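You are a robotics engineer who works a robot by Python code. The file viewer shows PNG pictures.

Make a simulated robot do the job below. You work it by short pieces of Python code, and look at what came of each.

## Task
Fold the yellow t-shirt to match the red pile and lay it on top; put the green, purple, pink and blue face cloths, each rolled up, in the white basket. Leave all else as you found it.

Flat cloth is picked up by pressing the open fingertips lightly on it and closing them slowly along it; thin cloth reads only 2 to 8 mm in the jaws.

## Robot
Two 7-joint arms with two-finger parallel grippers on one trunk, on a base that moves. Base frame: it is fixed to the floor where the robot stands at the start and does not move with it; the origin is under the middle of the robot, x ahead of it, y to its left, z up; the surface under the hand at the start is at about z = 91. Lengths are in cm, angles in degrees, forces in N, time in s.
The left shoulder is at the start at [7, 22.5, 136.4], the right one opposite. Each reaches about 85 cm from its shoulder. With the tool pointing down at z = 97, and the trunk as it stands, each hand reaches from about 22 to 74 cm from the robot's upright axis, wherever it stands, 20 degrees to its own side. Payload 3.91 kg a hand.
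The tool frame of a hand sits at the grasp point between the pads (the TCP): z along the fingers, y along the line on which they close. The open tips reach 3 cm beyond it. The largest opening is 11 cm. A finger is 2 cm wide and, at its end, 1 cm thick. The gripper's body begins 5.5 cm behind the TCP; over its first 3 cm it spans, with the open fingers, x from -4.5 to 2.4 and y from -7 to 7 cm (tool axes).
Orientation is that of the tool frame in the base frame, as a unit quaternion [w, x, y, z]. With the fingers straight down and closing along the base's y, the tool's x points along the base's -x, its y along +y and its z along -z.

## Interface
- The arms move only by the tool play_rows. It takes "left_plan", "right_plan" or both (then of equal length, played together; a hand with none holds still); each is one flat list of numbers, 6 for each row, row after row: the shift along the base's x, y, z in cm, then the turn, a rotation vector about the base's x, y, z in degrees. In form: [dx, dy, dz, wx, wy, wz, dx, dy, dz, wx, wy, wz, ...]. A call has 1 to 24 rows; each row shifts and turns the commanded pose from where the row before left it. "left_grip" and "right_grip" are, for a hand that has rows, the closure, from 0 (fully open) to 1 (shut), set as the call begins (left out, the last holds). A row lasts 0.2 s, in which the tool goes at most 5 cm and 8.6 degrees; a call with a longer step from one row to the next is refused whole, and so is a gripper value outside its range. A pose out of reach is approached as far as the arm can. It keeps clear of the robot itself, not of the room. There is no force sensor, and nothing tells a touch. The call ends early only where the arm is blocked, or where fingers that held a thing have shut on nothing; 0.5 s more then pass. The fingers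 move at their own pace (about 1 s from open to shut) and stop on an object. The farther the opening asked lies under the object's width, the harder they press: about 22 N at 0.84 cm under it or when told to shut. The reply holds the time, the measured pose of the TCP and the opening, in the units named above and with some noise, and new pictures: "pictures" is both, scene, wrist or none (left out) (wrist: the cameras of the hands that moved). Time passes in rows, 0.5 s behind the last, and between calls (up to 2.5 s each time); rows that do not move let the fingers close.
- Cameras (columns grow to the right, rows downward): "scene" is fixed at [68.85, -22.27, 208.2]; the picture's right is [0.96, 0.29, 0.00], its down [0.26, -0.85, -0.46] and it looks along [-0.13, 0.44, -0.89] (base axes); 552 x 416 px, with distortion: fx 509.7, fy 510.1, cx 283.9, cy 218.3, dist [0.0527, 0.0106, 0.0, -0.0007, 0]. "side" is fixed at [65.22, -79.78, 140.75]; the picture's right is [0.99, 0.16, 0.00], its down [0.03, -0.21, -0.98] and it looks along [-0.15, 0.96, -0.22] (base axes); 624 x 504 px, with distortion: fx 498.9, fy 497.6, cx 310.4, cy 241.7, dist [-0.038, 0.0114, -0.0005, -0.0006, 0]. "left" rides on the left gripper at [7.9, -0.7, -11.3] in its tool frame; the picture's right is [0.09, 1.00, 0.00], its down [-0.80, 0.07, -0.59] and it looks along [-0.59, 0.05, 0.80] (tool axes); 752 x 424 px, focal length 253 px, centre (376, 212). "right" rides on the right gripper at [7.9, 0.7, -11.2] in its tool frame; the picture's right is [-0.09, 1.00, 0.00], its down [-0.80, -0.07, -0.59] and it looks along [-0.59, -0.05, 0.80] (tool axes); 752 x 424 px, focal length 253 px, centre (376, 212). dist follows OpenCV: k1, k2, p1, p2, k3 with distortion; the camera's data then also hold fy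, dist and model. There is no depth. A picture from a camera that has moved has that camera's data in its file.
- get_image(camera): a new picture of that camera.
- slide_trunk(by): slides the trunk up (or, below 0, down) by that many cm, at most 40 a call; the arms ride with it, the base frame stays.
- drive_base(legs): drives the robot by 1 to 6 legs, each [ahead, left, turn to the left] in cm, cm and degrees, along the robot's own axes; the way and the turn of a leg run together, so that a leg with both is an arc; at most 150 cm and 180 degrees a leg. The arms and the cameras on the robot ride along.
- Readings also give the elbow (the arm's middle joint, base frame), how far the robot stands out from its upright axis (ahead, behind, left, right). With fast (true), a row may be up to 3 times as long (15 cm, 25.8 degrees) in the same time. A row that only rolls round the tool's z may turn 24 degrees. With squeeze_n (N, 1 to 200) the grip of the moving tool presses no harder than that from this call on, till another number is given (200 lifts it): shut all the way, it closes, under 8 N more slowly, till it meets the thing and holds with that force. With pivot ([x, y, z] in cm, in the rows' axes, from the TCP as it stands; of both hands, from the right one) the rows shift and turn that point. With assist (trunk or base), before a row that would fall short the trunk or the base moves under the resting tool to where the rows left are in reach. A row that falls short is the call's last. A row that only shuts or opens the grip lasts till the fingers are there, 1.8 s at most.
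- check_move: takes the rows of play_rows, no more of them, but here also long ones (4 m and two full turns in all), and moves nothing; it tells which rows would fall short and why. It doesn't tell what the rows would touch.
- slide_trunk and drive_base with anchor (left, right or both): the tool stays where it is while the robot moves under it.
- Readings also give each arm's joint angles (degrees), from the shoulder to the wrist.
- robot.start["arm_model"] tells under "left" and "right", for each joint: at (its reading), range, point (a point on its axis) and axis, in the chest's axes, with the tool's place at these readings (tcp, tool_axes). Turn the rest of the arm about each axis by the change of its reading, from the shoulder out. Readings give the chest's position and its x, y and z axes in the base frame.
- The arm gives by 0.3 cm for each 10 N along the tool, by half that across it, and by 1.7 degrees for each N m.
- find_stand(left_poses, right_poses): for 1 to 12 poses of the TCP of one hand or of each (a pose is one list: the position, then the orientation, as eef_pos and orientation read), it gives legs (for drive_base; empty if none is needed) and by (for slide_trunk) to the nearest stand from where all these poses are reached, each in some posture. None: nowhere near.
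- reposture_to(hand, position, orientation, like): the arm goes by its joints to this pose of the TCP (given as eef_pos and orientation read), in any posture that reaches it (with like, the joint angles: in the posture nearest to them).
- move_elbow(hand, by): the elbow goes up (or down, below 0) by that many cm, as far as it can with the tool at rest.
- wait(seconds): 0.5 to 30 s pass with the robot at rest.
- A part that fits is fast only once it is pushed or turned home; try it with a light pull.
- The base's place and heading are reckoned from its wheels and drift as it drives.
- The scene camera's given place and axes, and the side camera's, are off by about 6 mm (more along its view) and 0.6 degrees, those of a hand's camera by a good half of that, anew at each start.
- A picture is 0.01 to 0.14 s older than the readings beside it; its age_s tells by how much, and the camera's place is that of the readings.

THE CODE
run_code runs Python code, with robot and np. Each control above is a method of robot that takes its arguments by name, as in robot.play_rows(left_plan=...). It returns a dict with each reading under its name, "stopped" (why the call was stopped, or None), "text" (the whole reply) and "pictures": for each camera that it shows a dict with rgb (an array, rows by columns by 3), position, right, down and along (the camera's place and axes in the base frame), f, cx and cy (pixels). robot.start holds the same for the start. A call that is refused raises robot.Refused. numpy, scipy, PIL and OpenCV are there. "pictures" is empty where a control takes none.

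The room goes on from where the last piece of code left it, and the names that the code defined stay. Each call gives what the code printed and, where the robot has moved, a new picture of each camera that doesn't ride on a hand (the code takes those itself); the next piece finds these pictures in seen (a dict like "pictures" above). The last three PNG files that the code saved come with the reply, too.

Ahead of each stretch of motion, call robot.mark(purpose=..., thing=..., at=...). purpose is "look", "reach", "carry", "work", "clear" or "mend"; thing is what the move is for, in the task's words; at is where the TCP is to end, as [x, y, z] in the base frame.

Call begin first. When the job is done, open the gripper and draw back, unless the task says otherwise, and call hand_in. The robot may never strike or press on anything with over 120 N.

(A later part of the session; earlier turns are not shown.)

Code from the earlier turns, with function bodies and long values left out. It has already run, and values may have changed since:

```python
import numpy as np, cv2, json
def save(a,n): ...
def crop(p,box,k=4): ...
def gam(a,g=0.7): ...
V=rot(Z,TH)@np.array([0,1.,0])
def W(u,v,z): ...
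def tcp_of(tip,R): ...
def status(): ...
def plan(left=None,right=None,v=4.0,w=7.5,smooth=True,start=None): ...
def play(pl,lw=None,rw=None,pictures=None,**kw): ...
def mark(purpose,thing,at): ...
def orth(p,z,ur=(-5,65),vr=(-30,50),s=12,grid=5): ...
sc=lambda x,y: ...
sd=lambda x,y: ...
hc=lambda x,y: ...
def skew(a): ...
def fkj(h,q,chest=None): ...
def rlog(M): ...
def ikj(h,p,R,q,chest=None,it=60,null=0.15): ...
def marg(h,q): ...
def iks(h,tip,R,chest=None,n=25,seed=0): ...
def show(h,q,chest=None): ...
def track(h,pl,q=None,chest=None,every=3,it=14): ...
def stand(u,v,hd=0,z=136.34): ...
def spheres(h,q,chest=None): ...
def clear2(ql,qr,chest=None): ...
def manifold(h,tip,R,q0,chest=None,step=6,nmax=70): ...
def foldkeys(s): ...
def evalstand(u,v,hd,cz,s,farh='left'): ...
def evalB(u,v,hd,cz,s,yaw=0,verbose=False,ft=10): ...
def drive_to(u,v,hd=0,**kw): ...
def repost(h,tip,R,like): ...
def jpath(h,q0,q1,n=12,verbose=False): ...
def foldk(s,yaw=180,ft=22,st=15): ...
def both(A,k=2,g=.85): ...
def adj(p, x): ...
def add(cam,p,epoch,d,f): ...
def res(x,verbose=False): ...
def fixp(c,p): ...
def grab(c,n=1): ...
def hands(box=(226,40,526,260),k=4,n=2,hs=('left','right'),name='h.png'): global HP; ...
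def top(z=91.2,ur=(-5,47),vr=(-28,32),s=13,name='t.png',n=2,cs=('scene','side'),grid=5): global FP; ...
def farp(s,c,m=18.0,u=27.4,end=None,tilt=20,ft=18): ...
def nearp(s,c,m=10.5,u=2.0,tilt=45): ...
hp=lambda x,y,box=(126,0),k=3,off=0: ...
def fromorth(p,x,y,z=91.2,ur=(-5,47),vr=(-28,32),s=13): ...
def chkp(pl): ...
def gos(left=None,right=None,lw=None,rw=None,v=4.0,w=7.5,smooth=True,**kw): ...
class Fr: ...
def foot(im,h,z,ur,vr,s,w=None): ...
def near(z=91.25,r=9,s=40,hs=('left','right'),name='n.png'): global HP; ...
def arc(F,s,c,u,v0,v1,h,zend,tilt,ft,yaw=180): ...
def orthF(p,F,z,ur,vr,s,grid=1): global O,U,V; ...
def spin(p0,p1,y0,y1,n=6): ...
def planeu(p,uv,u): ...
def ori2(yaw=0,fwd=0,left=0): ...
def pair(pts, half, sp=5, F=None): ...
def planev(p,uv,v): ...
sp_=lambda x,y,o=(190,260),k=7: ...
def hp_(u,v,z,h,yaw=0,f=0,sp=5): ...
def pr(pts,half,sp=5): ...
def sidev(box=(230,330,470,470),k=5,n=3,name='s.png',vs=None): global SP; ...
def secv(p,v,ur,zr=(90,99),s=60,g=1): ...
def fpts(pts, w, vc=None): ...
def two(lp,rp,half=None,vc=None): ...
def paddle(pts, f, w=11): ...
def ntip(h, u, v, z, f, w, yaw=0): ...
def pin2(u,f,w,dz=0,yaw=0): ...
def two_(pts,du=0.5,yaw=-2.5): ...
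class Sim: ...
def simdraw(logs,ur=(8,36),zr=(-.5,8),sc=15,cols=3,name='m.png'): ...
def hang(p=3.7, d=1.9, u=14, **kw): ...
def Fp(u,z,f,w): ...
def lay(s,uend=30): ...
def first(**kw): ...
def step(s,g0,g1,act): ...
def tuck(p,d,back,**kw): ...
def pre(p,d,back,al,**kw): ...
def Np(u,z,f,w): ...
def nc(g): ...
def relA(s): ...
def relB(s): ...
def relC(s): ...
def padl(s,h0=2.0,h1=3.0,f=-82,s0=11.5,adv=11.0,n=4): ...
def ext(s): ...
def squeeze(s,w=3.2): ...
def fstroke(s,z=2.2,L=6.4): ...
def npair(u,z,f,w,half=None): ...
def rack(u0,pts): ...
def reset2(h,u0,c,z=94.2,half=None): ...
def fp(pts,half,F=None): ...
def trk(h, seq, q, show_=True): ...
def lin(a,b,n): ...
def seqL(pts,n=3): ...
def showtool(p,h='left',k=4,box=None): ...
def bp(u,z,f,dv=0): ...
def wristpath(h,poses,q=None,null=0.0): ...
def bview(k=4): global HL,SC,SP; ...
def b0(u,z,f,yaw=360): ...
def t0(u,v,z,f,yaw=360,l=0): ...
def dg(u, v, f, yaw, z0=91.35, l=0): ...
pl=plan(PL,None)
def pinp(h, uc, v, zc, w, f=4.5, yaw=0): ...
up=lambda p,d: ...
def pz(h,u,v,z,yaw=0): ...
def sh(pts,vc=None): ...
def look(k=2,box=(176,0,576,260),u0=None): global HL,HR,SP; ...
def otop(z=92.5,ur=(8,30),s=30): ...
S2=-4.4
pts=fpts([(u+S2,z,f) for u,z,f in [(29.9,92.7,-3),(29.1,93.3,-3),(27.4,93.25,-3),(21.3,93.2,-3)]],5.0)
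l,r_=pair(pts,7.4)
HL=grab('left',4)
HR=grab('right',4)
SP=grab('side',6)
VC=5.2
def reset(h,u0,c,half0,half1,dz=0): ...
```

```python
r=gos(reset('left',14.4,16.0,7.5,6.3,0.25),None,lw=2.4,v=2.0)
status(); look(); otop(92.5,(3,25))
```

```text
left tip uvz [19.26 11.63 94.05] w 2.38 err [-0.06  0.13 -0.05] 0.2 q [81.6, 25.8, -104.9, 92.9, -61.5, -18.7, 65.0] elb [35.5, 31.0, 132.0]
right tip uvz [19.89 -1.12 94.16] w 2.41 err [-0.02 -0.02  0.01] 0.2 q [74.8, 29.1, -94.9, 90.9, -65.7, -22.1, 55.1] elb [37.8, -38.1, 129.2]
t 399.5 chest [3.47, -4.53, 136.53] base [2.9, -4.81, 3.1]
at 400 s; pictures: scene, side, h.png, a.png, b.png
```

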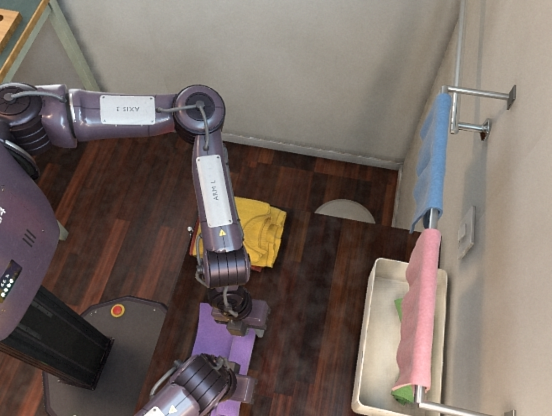

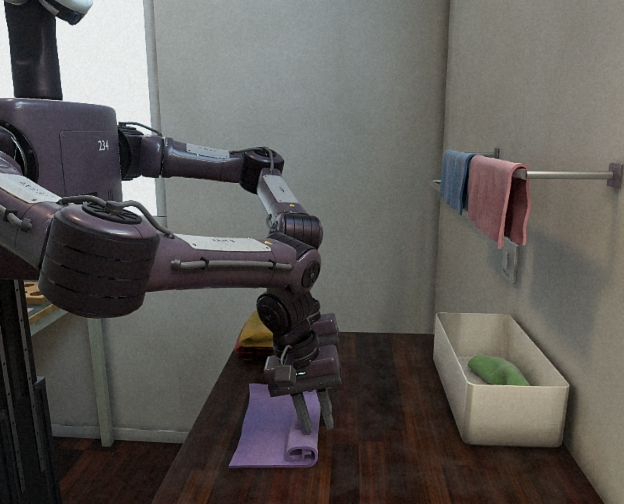

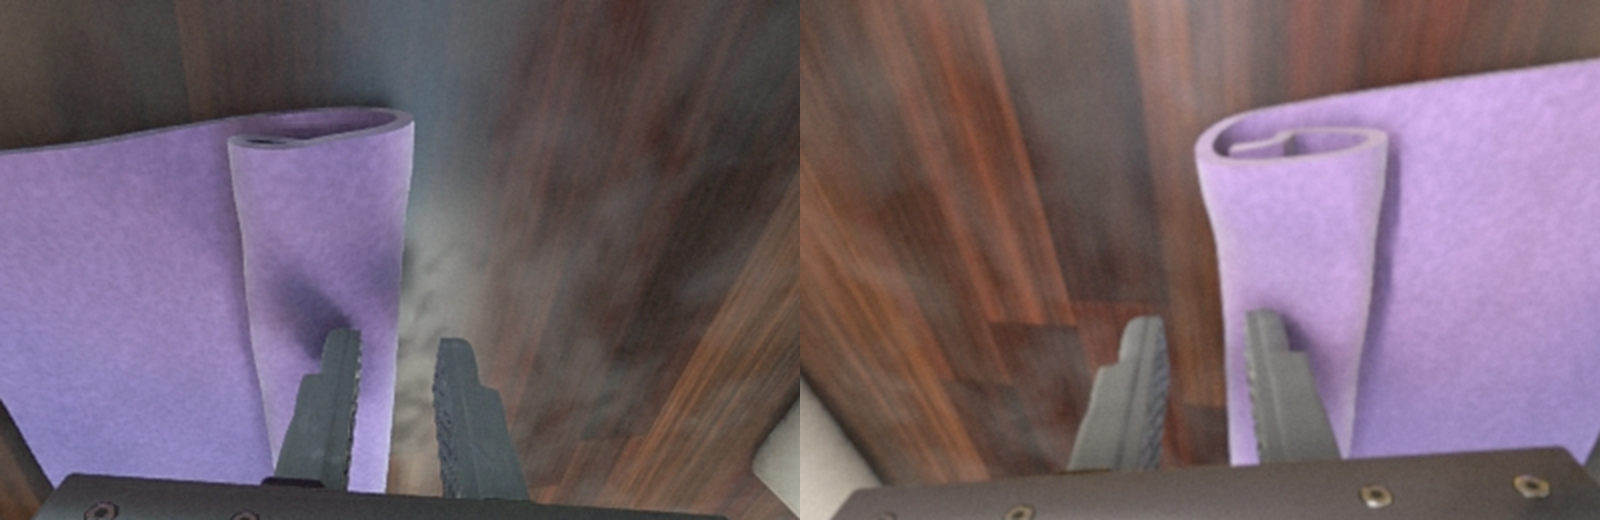

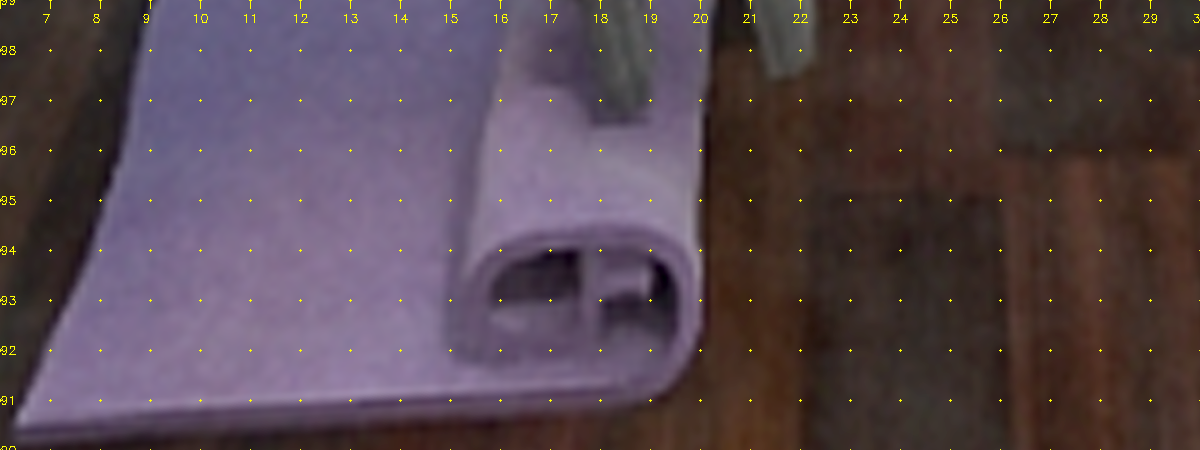

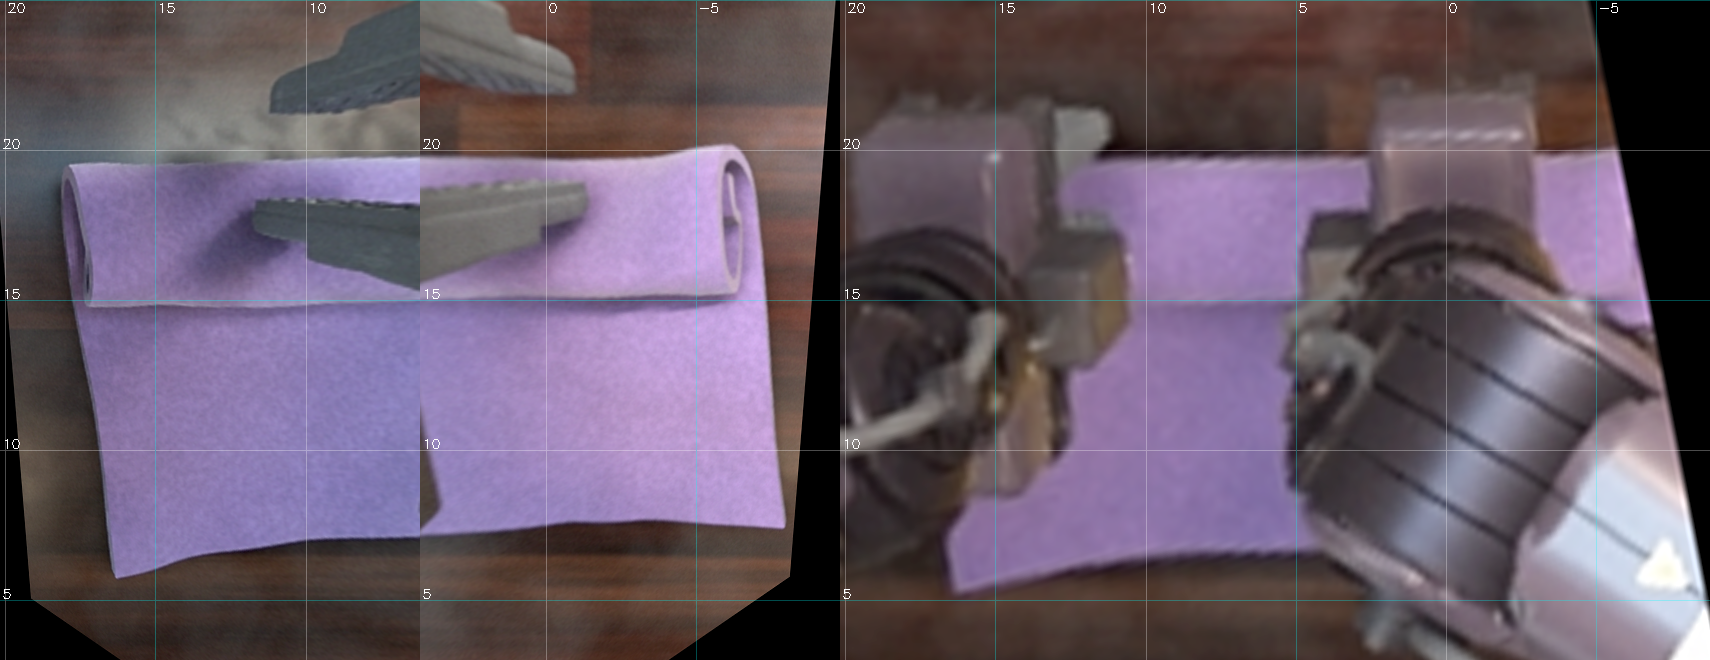

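```python
HALF=6.3
lp=[(15.1+2*r_,z,f) for r_,z,f in [(1.4,93.8,-13),(0.5,93.65,-6),(-0.1,93.7,3)]]
rp=[(u,z+0.2,f) for u,z,f in lp]
l,r_=two(lp,rp)
mark('work','purple face cloth',W(10.5,VC,96.9))
r=gos(l,r_,v=0.9,w=4)
status(); look(u0=(2,26)); otop(92.5,(3,25))
```

```text
left tip uvz [14.83 11.61 93.58] w 2.38 err [-0.09  0.1  -0.11] 0.3 q [81.3, 23.0, -103.3, 87.4, -69.5, -2.9, 65.4] elb [36.1, 29.7, 131.7]
right tip uvz [14.9  -1.13 93.92] w 2.41 err [ 0.01 -0.02  0.02] 0.2 q [77.7, 25.6, -97.4, 86.5, -73.9, -5.3, 58.5] elb [38.8, -36.4, 130.3]
t 402.4 chest [3.47, -4.54, 136.46] base [2.9, -4.81, 3.1]
at 402 s; pictures: scene, side, h.png, a.png, b.png
```

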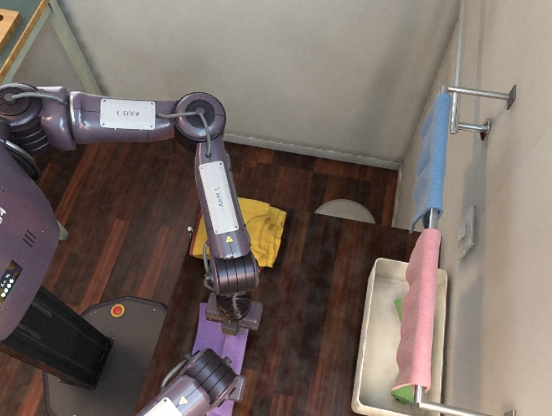

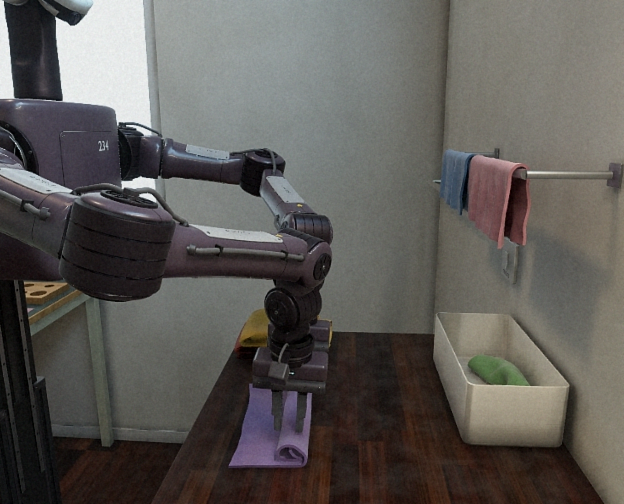

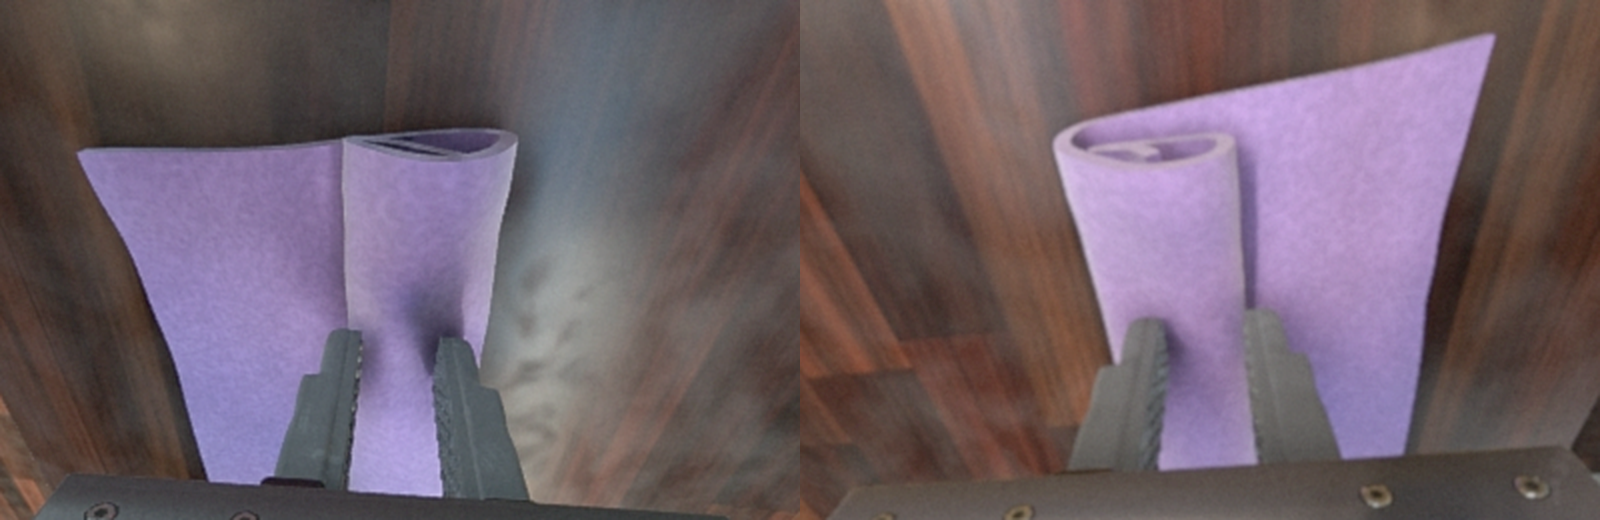

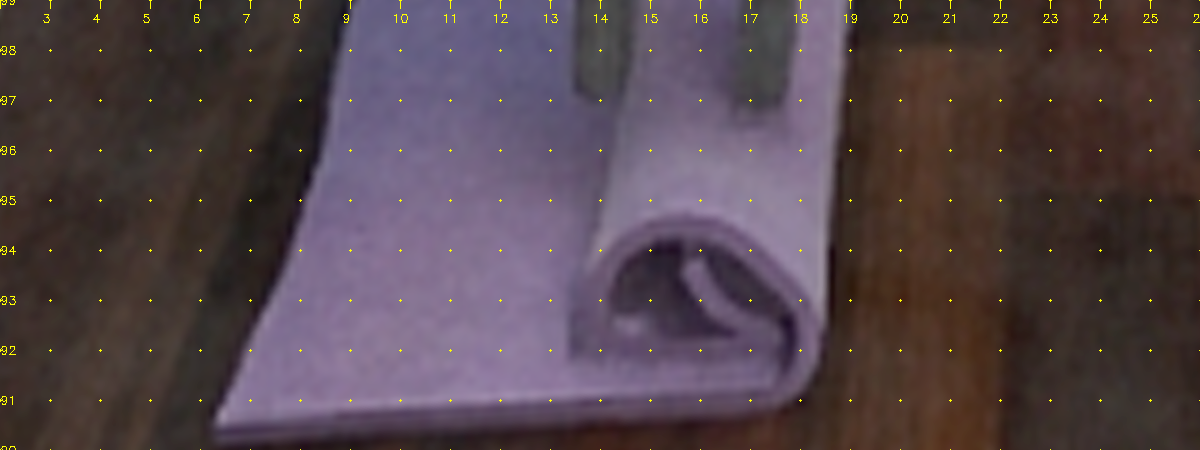

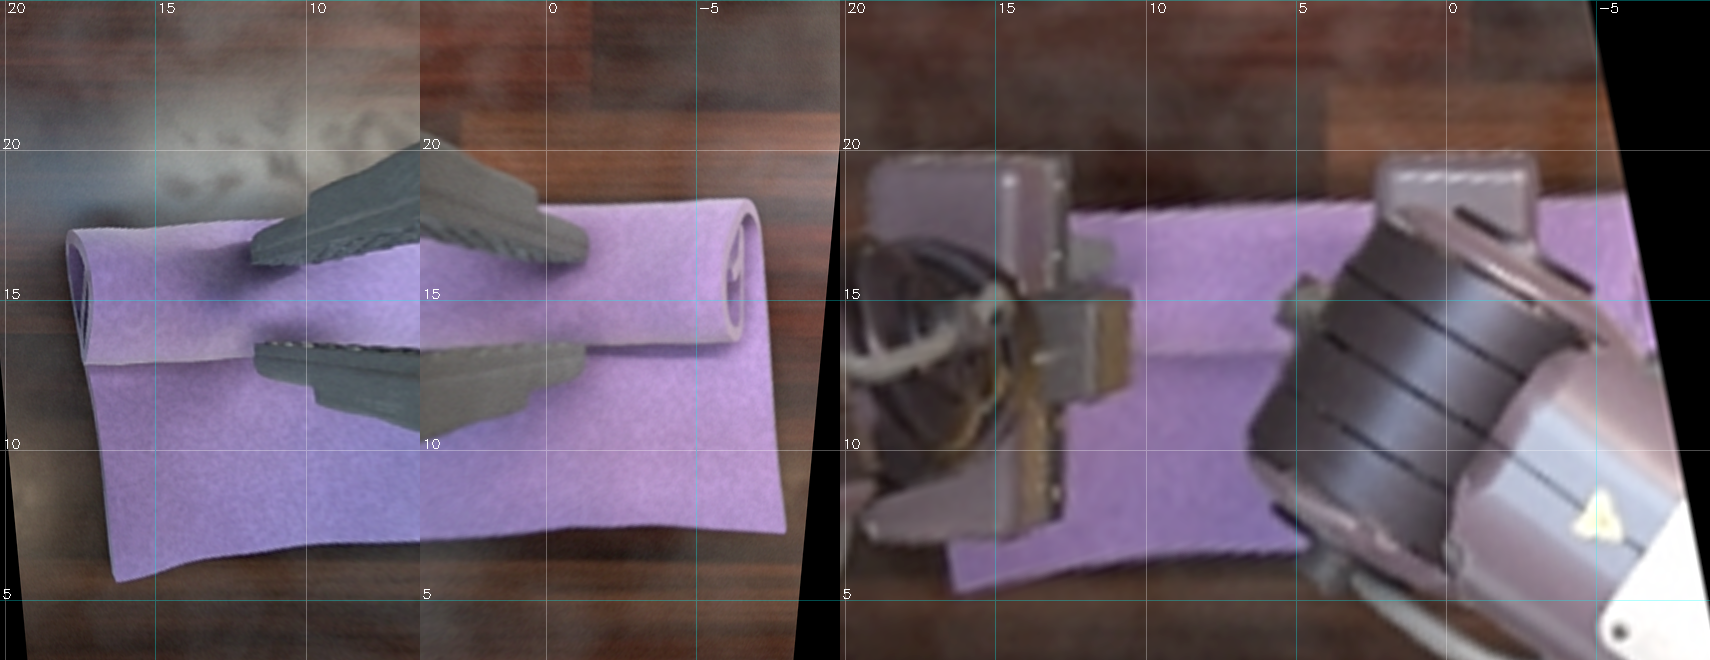

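```python
l,r_=two([(13.3,93.9,3),(9.8,93.9,3)],[(13.5,94.05,3),(10.2,94.0,3)])
r=gos(l,r_,v=0.9,w=4)
status(); look(u0=(2,26)); otop(92.5,(3,25))
```

```text
left tip uvz [ 9.69 11.64 93.84] w 2.38 err [-0.13  0.12 -0.05] 0.3 q [79.9, 26.8, -102.8, 99.0, -70.2, -7.7, 72.5] elb [35.2, 31.4, 131.3]
right tip uvz [10.13 -1.09 94.07] w 2.41 err [-0.06  0.01  0.07] 0.2 q [79.0, 29.3, -100.9, 98.3, -71.8, -7.3, 66.3] elb [38.2, -38.2, 131.0]
t 404.2 chest [3.41, -4.54, 136.55] base [2.9, -4.81, 3.1]
at 404 s; pictures: scene, side, h.png, a.png, b.png
```

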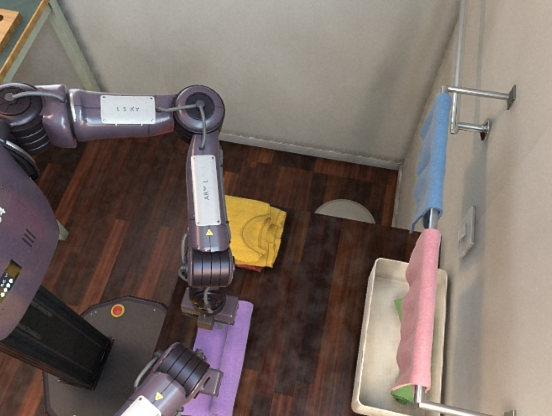

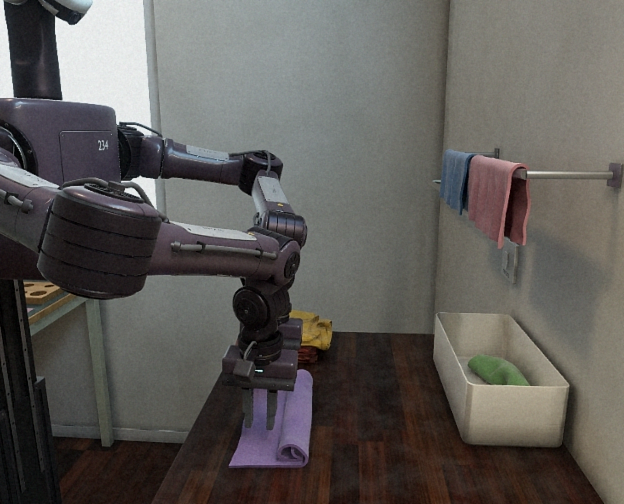

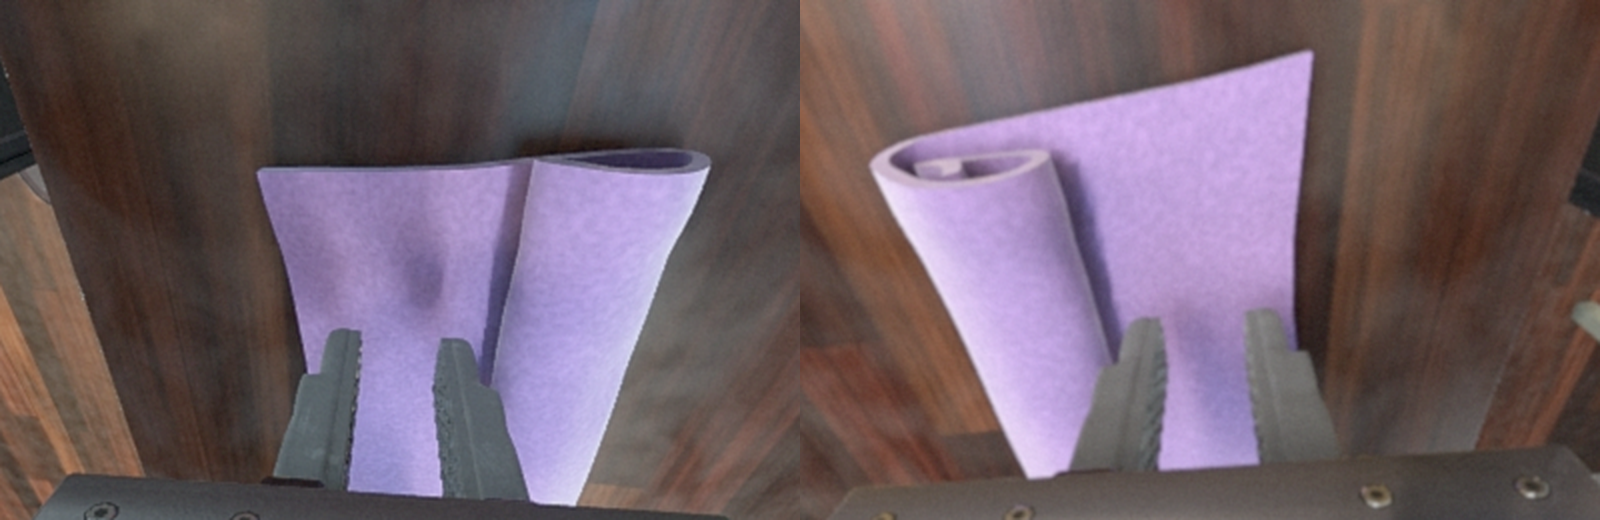

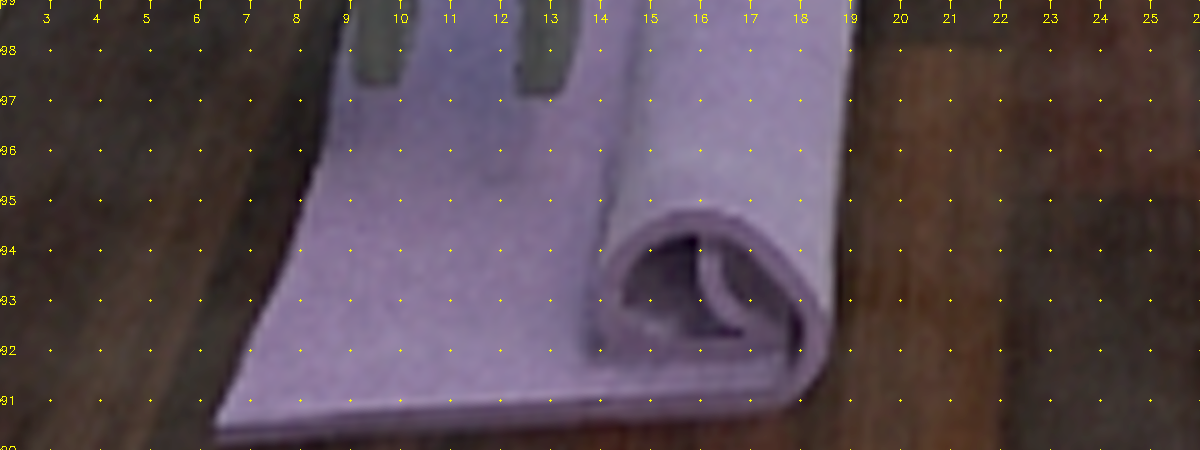

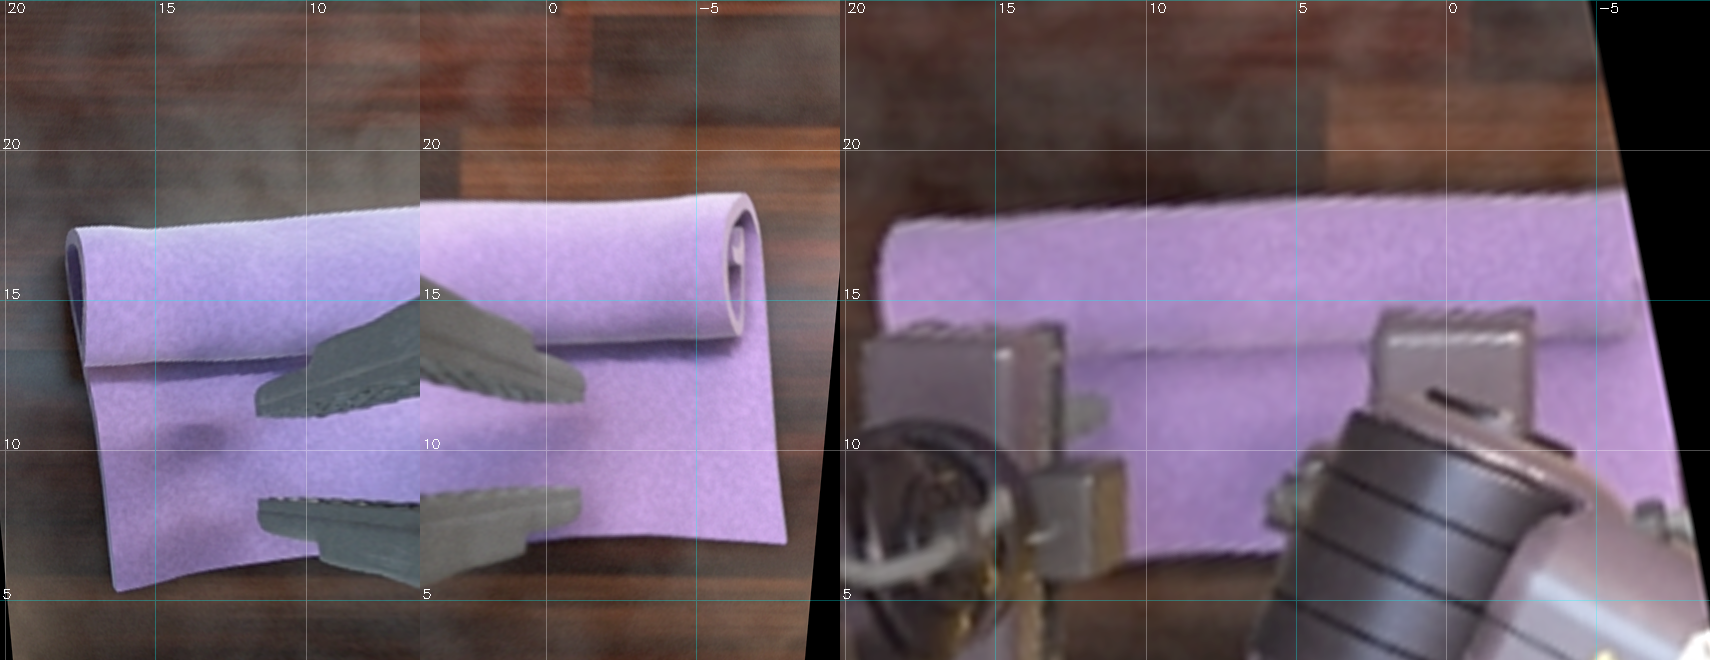

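```python
def strad(c,f=25,w=6.0):
    s,co=np.sin(np.radians(f)),np.cos(np.radians(f)); zt=91.2+(w/2+1)*s; d=(93.0-zt)/co
    return (c-d*s,zt,f)
cl,cr=15.3,15.9; HALF=6.5
def along(p,d): return (p[0]+d*np.sin(np.radians(p[2])),p[1]+d*np.cos(np.radians(p[2])),p[2])
sl,sr=strad(cl),strad(cr); print(sl,sr)
l,r_=two([(9.7,96.2,5),(cl-0.3,97.6,17),along(sl,2.4),sl],[(10.2,96.3,5),(cr-0.3,97.6,17),along(sr,2.4),sr])
pl=plan(l,r_,2.2,7.5); print(chkp(pl)); track('left',pl); track('right',pl)
```

```text
(np.float64(15.24892674302437), np.float64(92.8904730469628), 25) (np.float64(15.84892674302437), np.float64(92.8904730469628), 25)
True
Traceback (most recent call last):
  File "code169", line 8, in <module>
    pl=plan(l,r_,2.2,7.5); print(chkp(pl)); track('left',pl); track('right',pl)
                                            ~~~~~^^^^^^^^^^^
ValueError: too many values to unpack (expected 2)
at 404 s; pictures: scene, side
```

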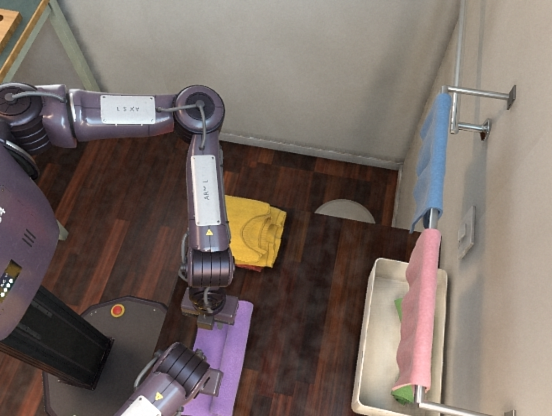

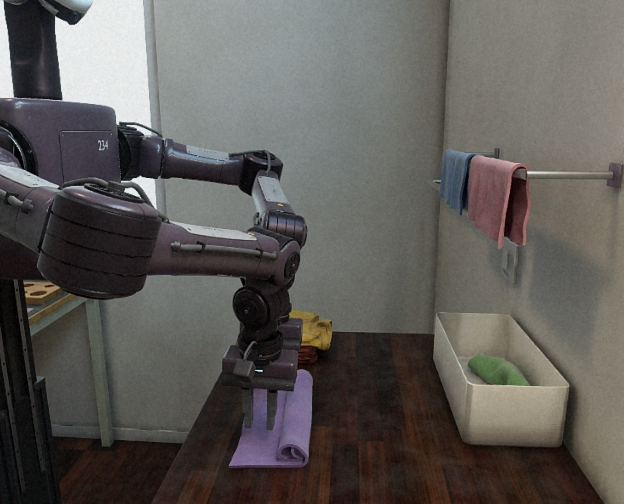

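```python
mark('reach','purple face cloth',W(16.8,VC,95.6))
r=play(pl,6.0,6.0)
status(); look(u0=(2,26))
```

```text
left tip uvz [15.25 11.81 92.83] w 5.98 err [-0.02  0.11 -0.05] 0.4 q [86.6, 5.9, -121.9, 58.5, -69.9, 36.4, 55.5] elb [38.4, 21.2, 133.6]
right tip uvz [15.74 -1.31 92.9 ] w 6.01 err [-0.11 -0.01  0.01] 0.3 q [87.2, 4.1, -125.5, 54.9, -70.9, 39.7, 49.8] elb [40.9, -25.6, 133.9]
t 406.8 chest [3.53, -4.52, 136.47] base [2.9, -4.81, 3.1]
at 407 s; pictures: scene, side, h.png, a.png
```

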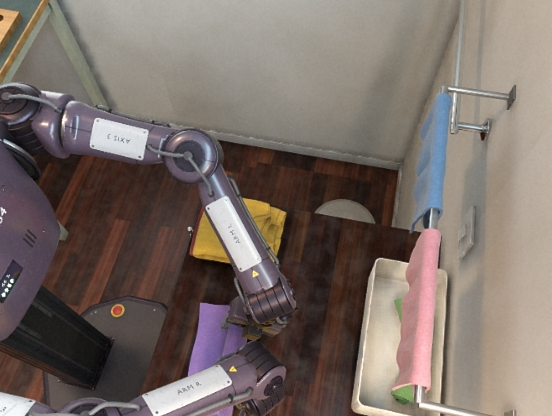

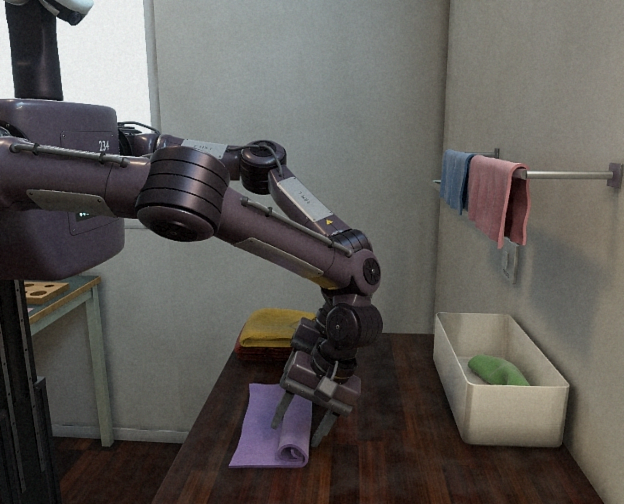

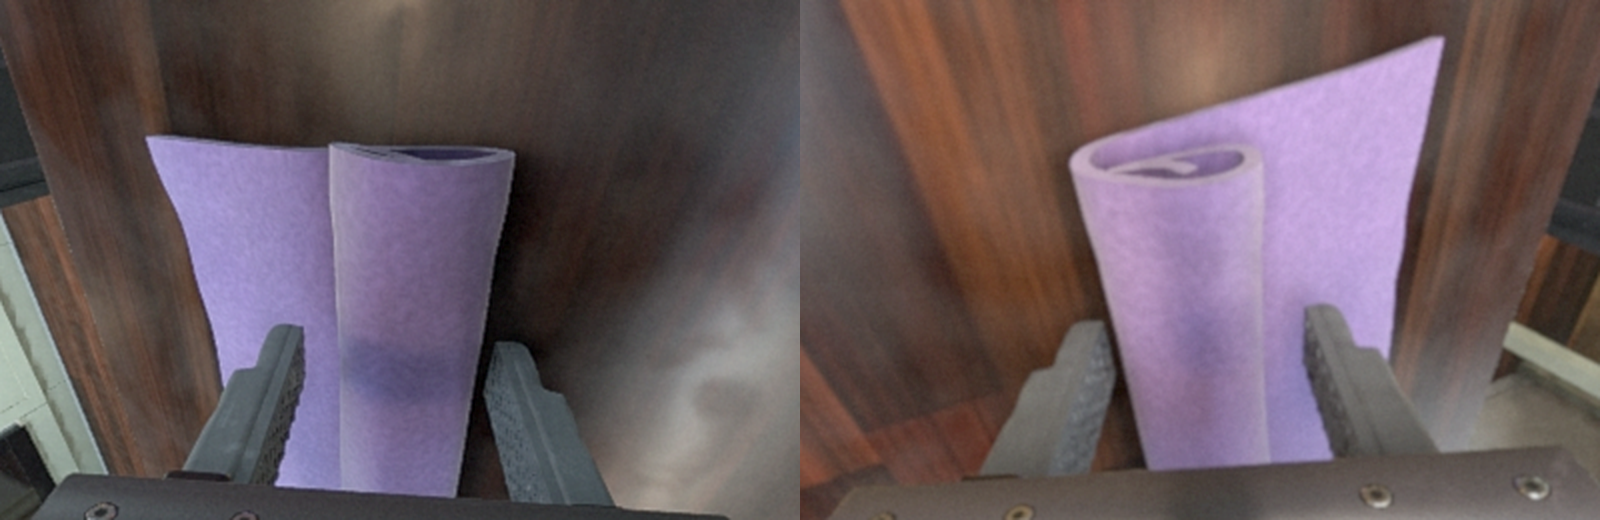

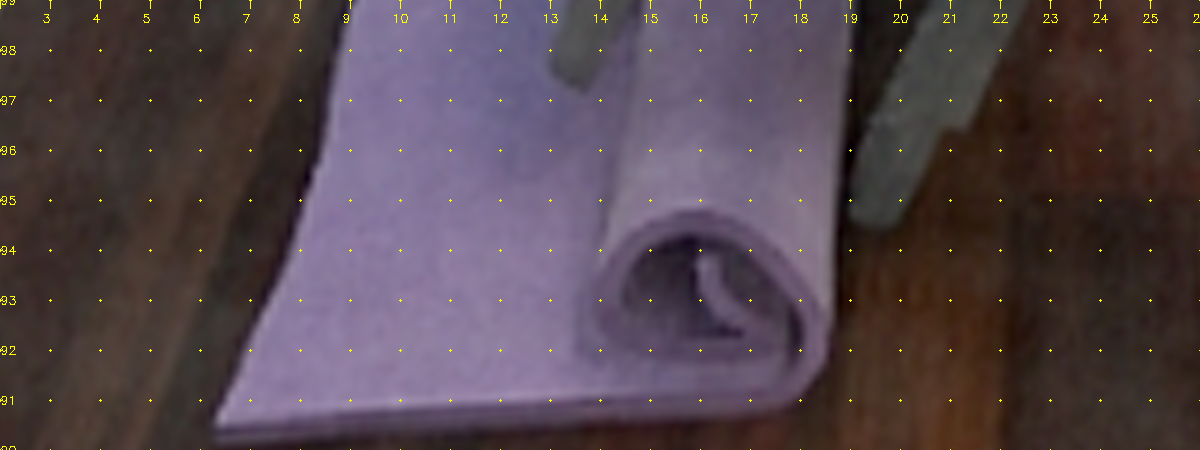

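```python
mark('work','purple face cloth',W(9.5,VC,94.7))
l,r_=two([(cl-0.4,92.1,25)],[(cr-0.4,92.1,25)])
r=gos(l,r_,lw=1.7,rw=1.7,v=0.23)
status(); look(u0=(2,26))
```

```text
left tip uvz [14.82 11.79 92.05] w 1.73 err [-0.09  0.09 -0.05] 0.3 q [85.6, 6.1, -121.8, 58.7, -69.3, 35.6, 55.8] elb [38.4, 21.3, 133.2]
right tip uvz [15.47 -1.29 92.13] w 1.75 err [-0.03  0.01  0.03] 0.2 q [86.3, 4.1, -125.4, 54.7, -70.3, 39.0, 50.0] elb [40.9, -25.69, 133.4]
t 408.6 chest [3.54, -4.52, 136.47] base [2.91, -4.81, 3.1]
at 409 s; pictures: scene, side, h.png, a.png
```

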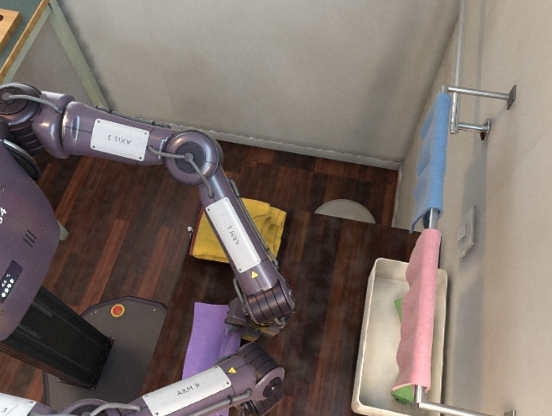

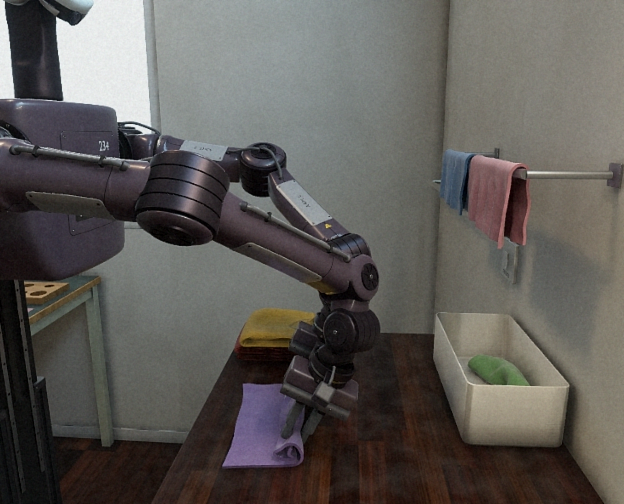

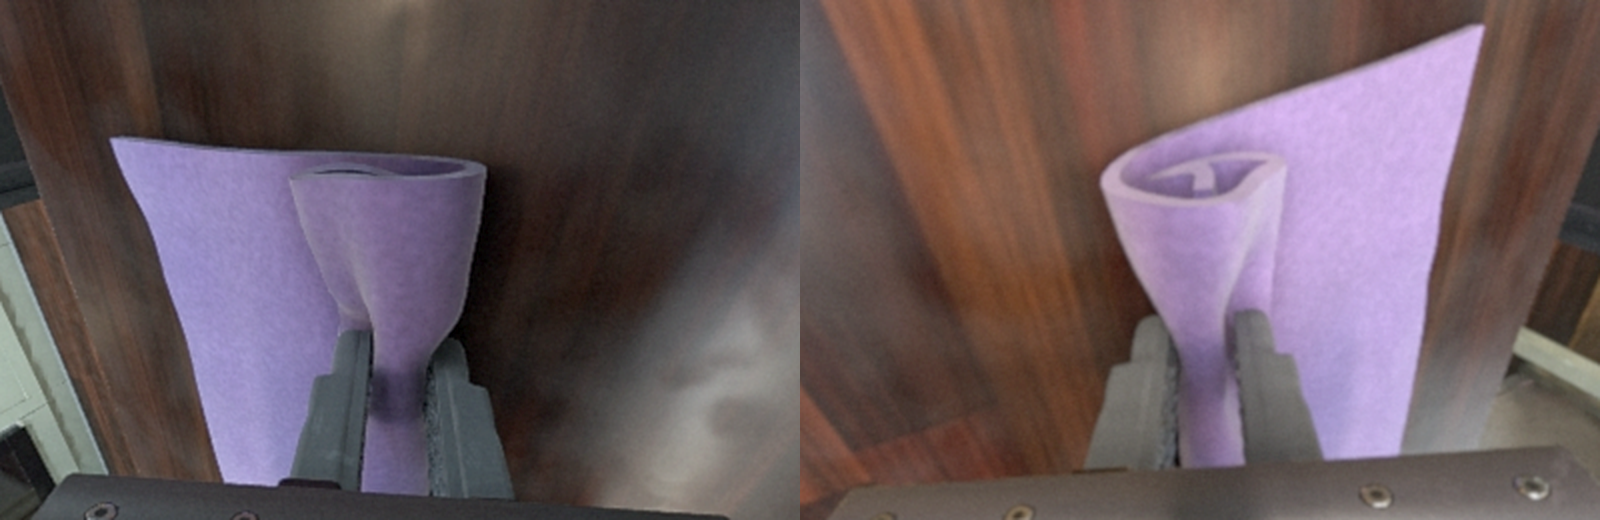

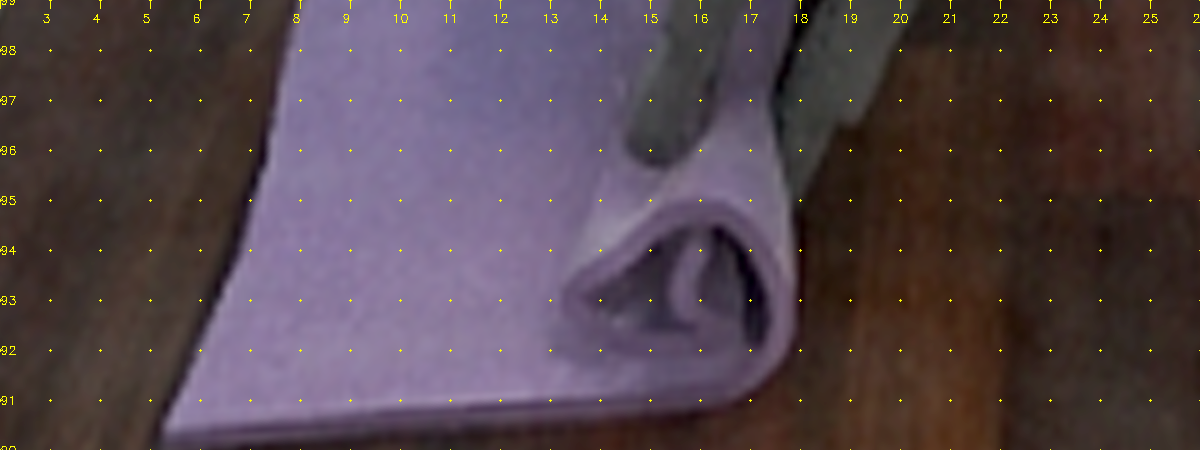

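```python
def turnp(c,dz=0.0): return [(c-0.6,92.7+dz,0),(c-1.3,93.0+dz,-25),(c-2.2,93.35+dz,-48),(c-3.3,93.6,-68)]
l,r_=two(turnp(cl+0.1),turnp(cr-0.1))
r=gos(l,r_,v=1.0,w=7)
status(); look(u0=(0,24))
```

```text
left tip uvz [12.03 11.87 93.51] w 1.57 err [-0.08  0.16 -0.09] 0.1 q [78.0, 8.0, -142.1, 109.3, -34.4, -95.2, 86.3] elb [37.4, 22.7, 128.8]
right tip uvz [12.42 -1.29 93.64] w 1.69 err [-0.07  0.    0.05] 0.3 q [81.0, 5.5, -145.6, 109.6, -48.3, -93.0, 102.8] elb [40.4, -26.9, 130.2]
t 413.0 chest [3.34, -4.53, 136.47] base [2.9, -4.81, 3.1]
at 413 s; pictures: scene, side, h.png, a.png
```

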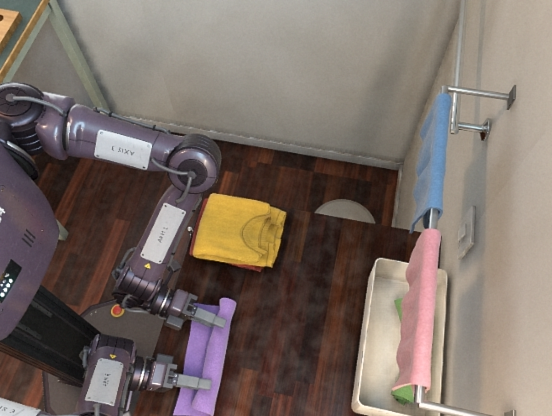

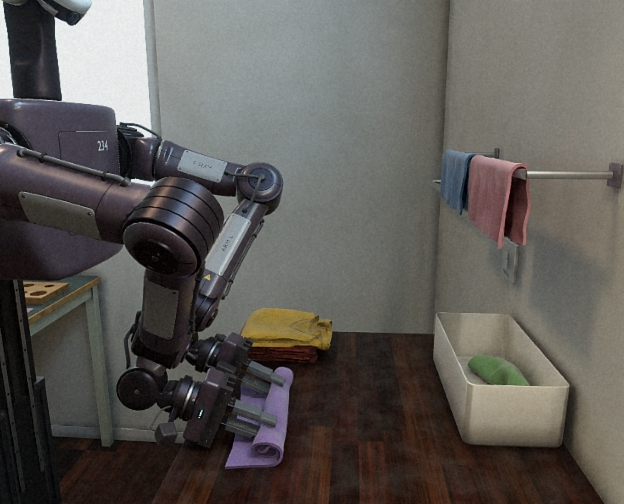

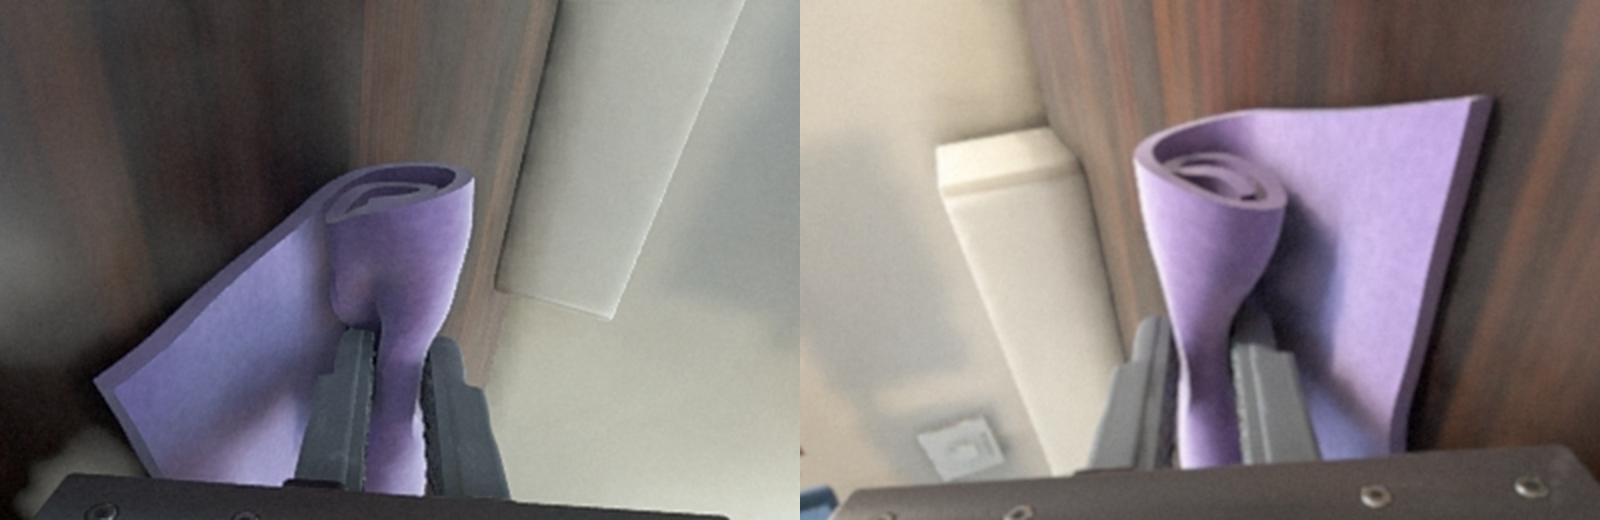

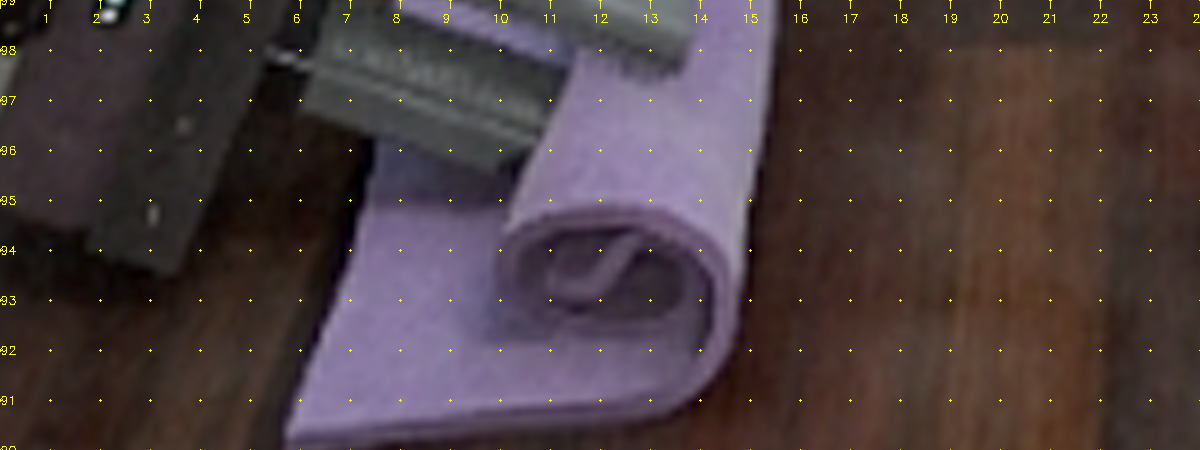

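```python
def nps(pts,w,half=None,du=(0,0)):
    half=HALF if half is None else half
    return [ntip('left',u+du[0],VC+half,z,f,w) for u,z,f in pts],[ntip('right',u+du[1],VC-half,z,f,w) for u,z,f in pts]
l1,r1=nps([(10.2,92.3,-61),(8.8,93.0,-48)],2.7,du=(-0.4,0))
l2,r2=two([(11.4,96.0,-25),(12.0,96.3,0),(12.6,95.9,15)],[(11.8,96.0,-25),(12.5,96.3,0),(13.1,95.9,15)])
print(chkp(plan(l1+l2,r1+r2,1.2,7)))
r=gos(l1,r1,lw=2.7,rw=2.7,v=1.0,w=6)
status(); look(u0=(0,24))
```

```text
True
left tip uvz [ 9.85 11.86 94.65] w 2.66 err [-0.14  0.16 -0.11] 0.3 q [77.0, 25.8, -124.3, 120.5, -41.7, -77.4, 73.9] elb [34.8, 31.2, 129.1]
right tip uvz [10.29 -1.29 94.72] w 2.7 err [-0.09  0.01 -0.03] 0.3 q [94.6, 8.7, -142.1, 121.3, -48.0, -68.0, 102.5] elb [41.0, -28.4, 137.3]
t 414.5 chest [3.33, -4.52, 136.47] base [2.9, -4.81, 3.1]
at 414 s; pictures: scene, side, h.png, a.png
```

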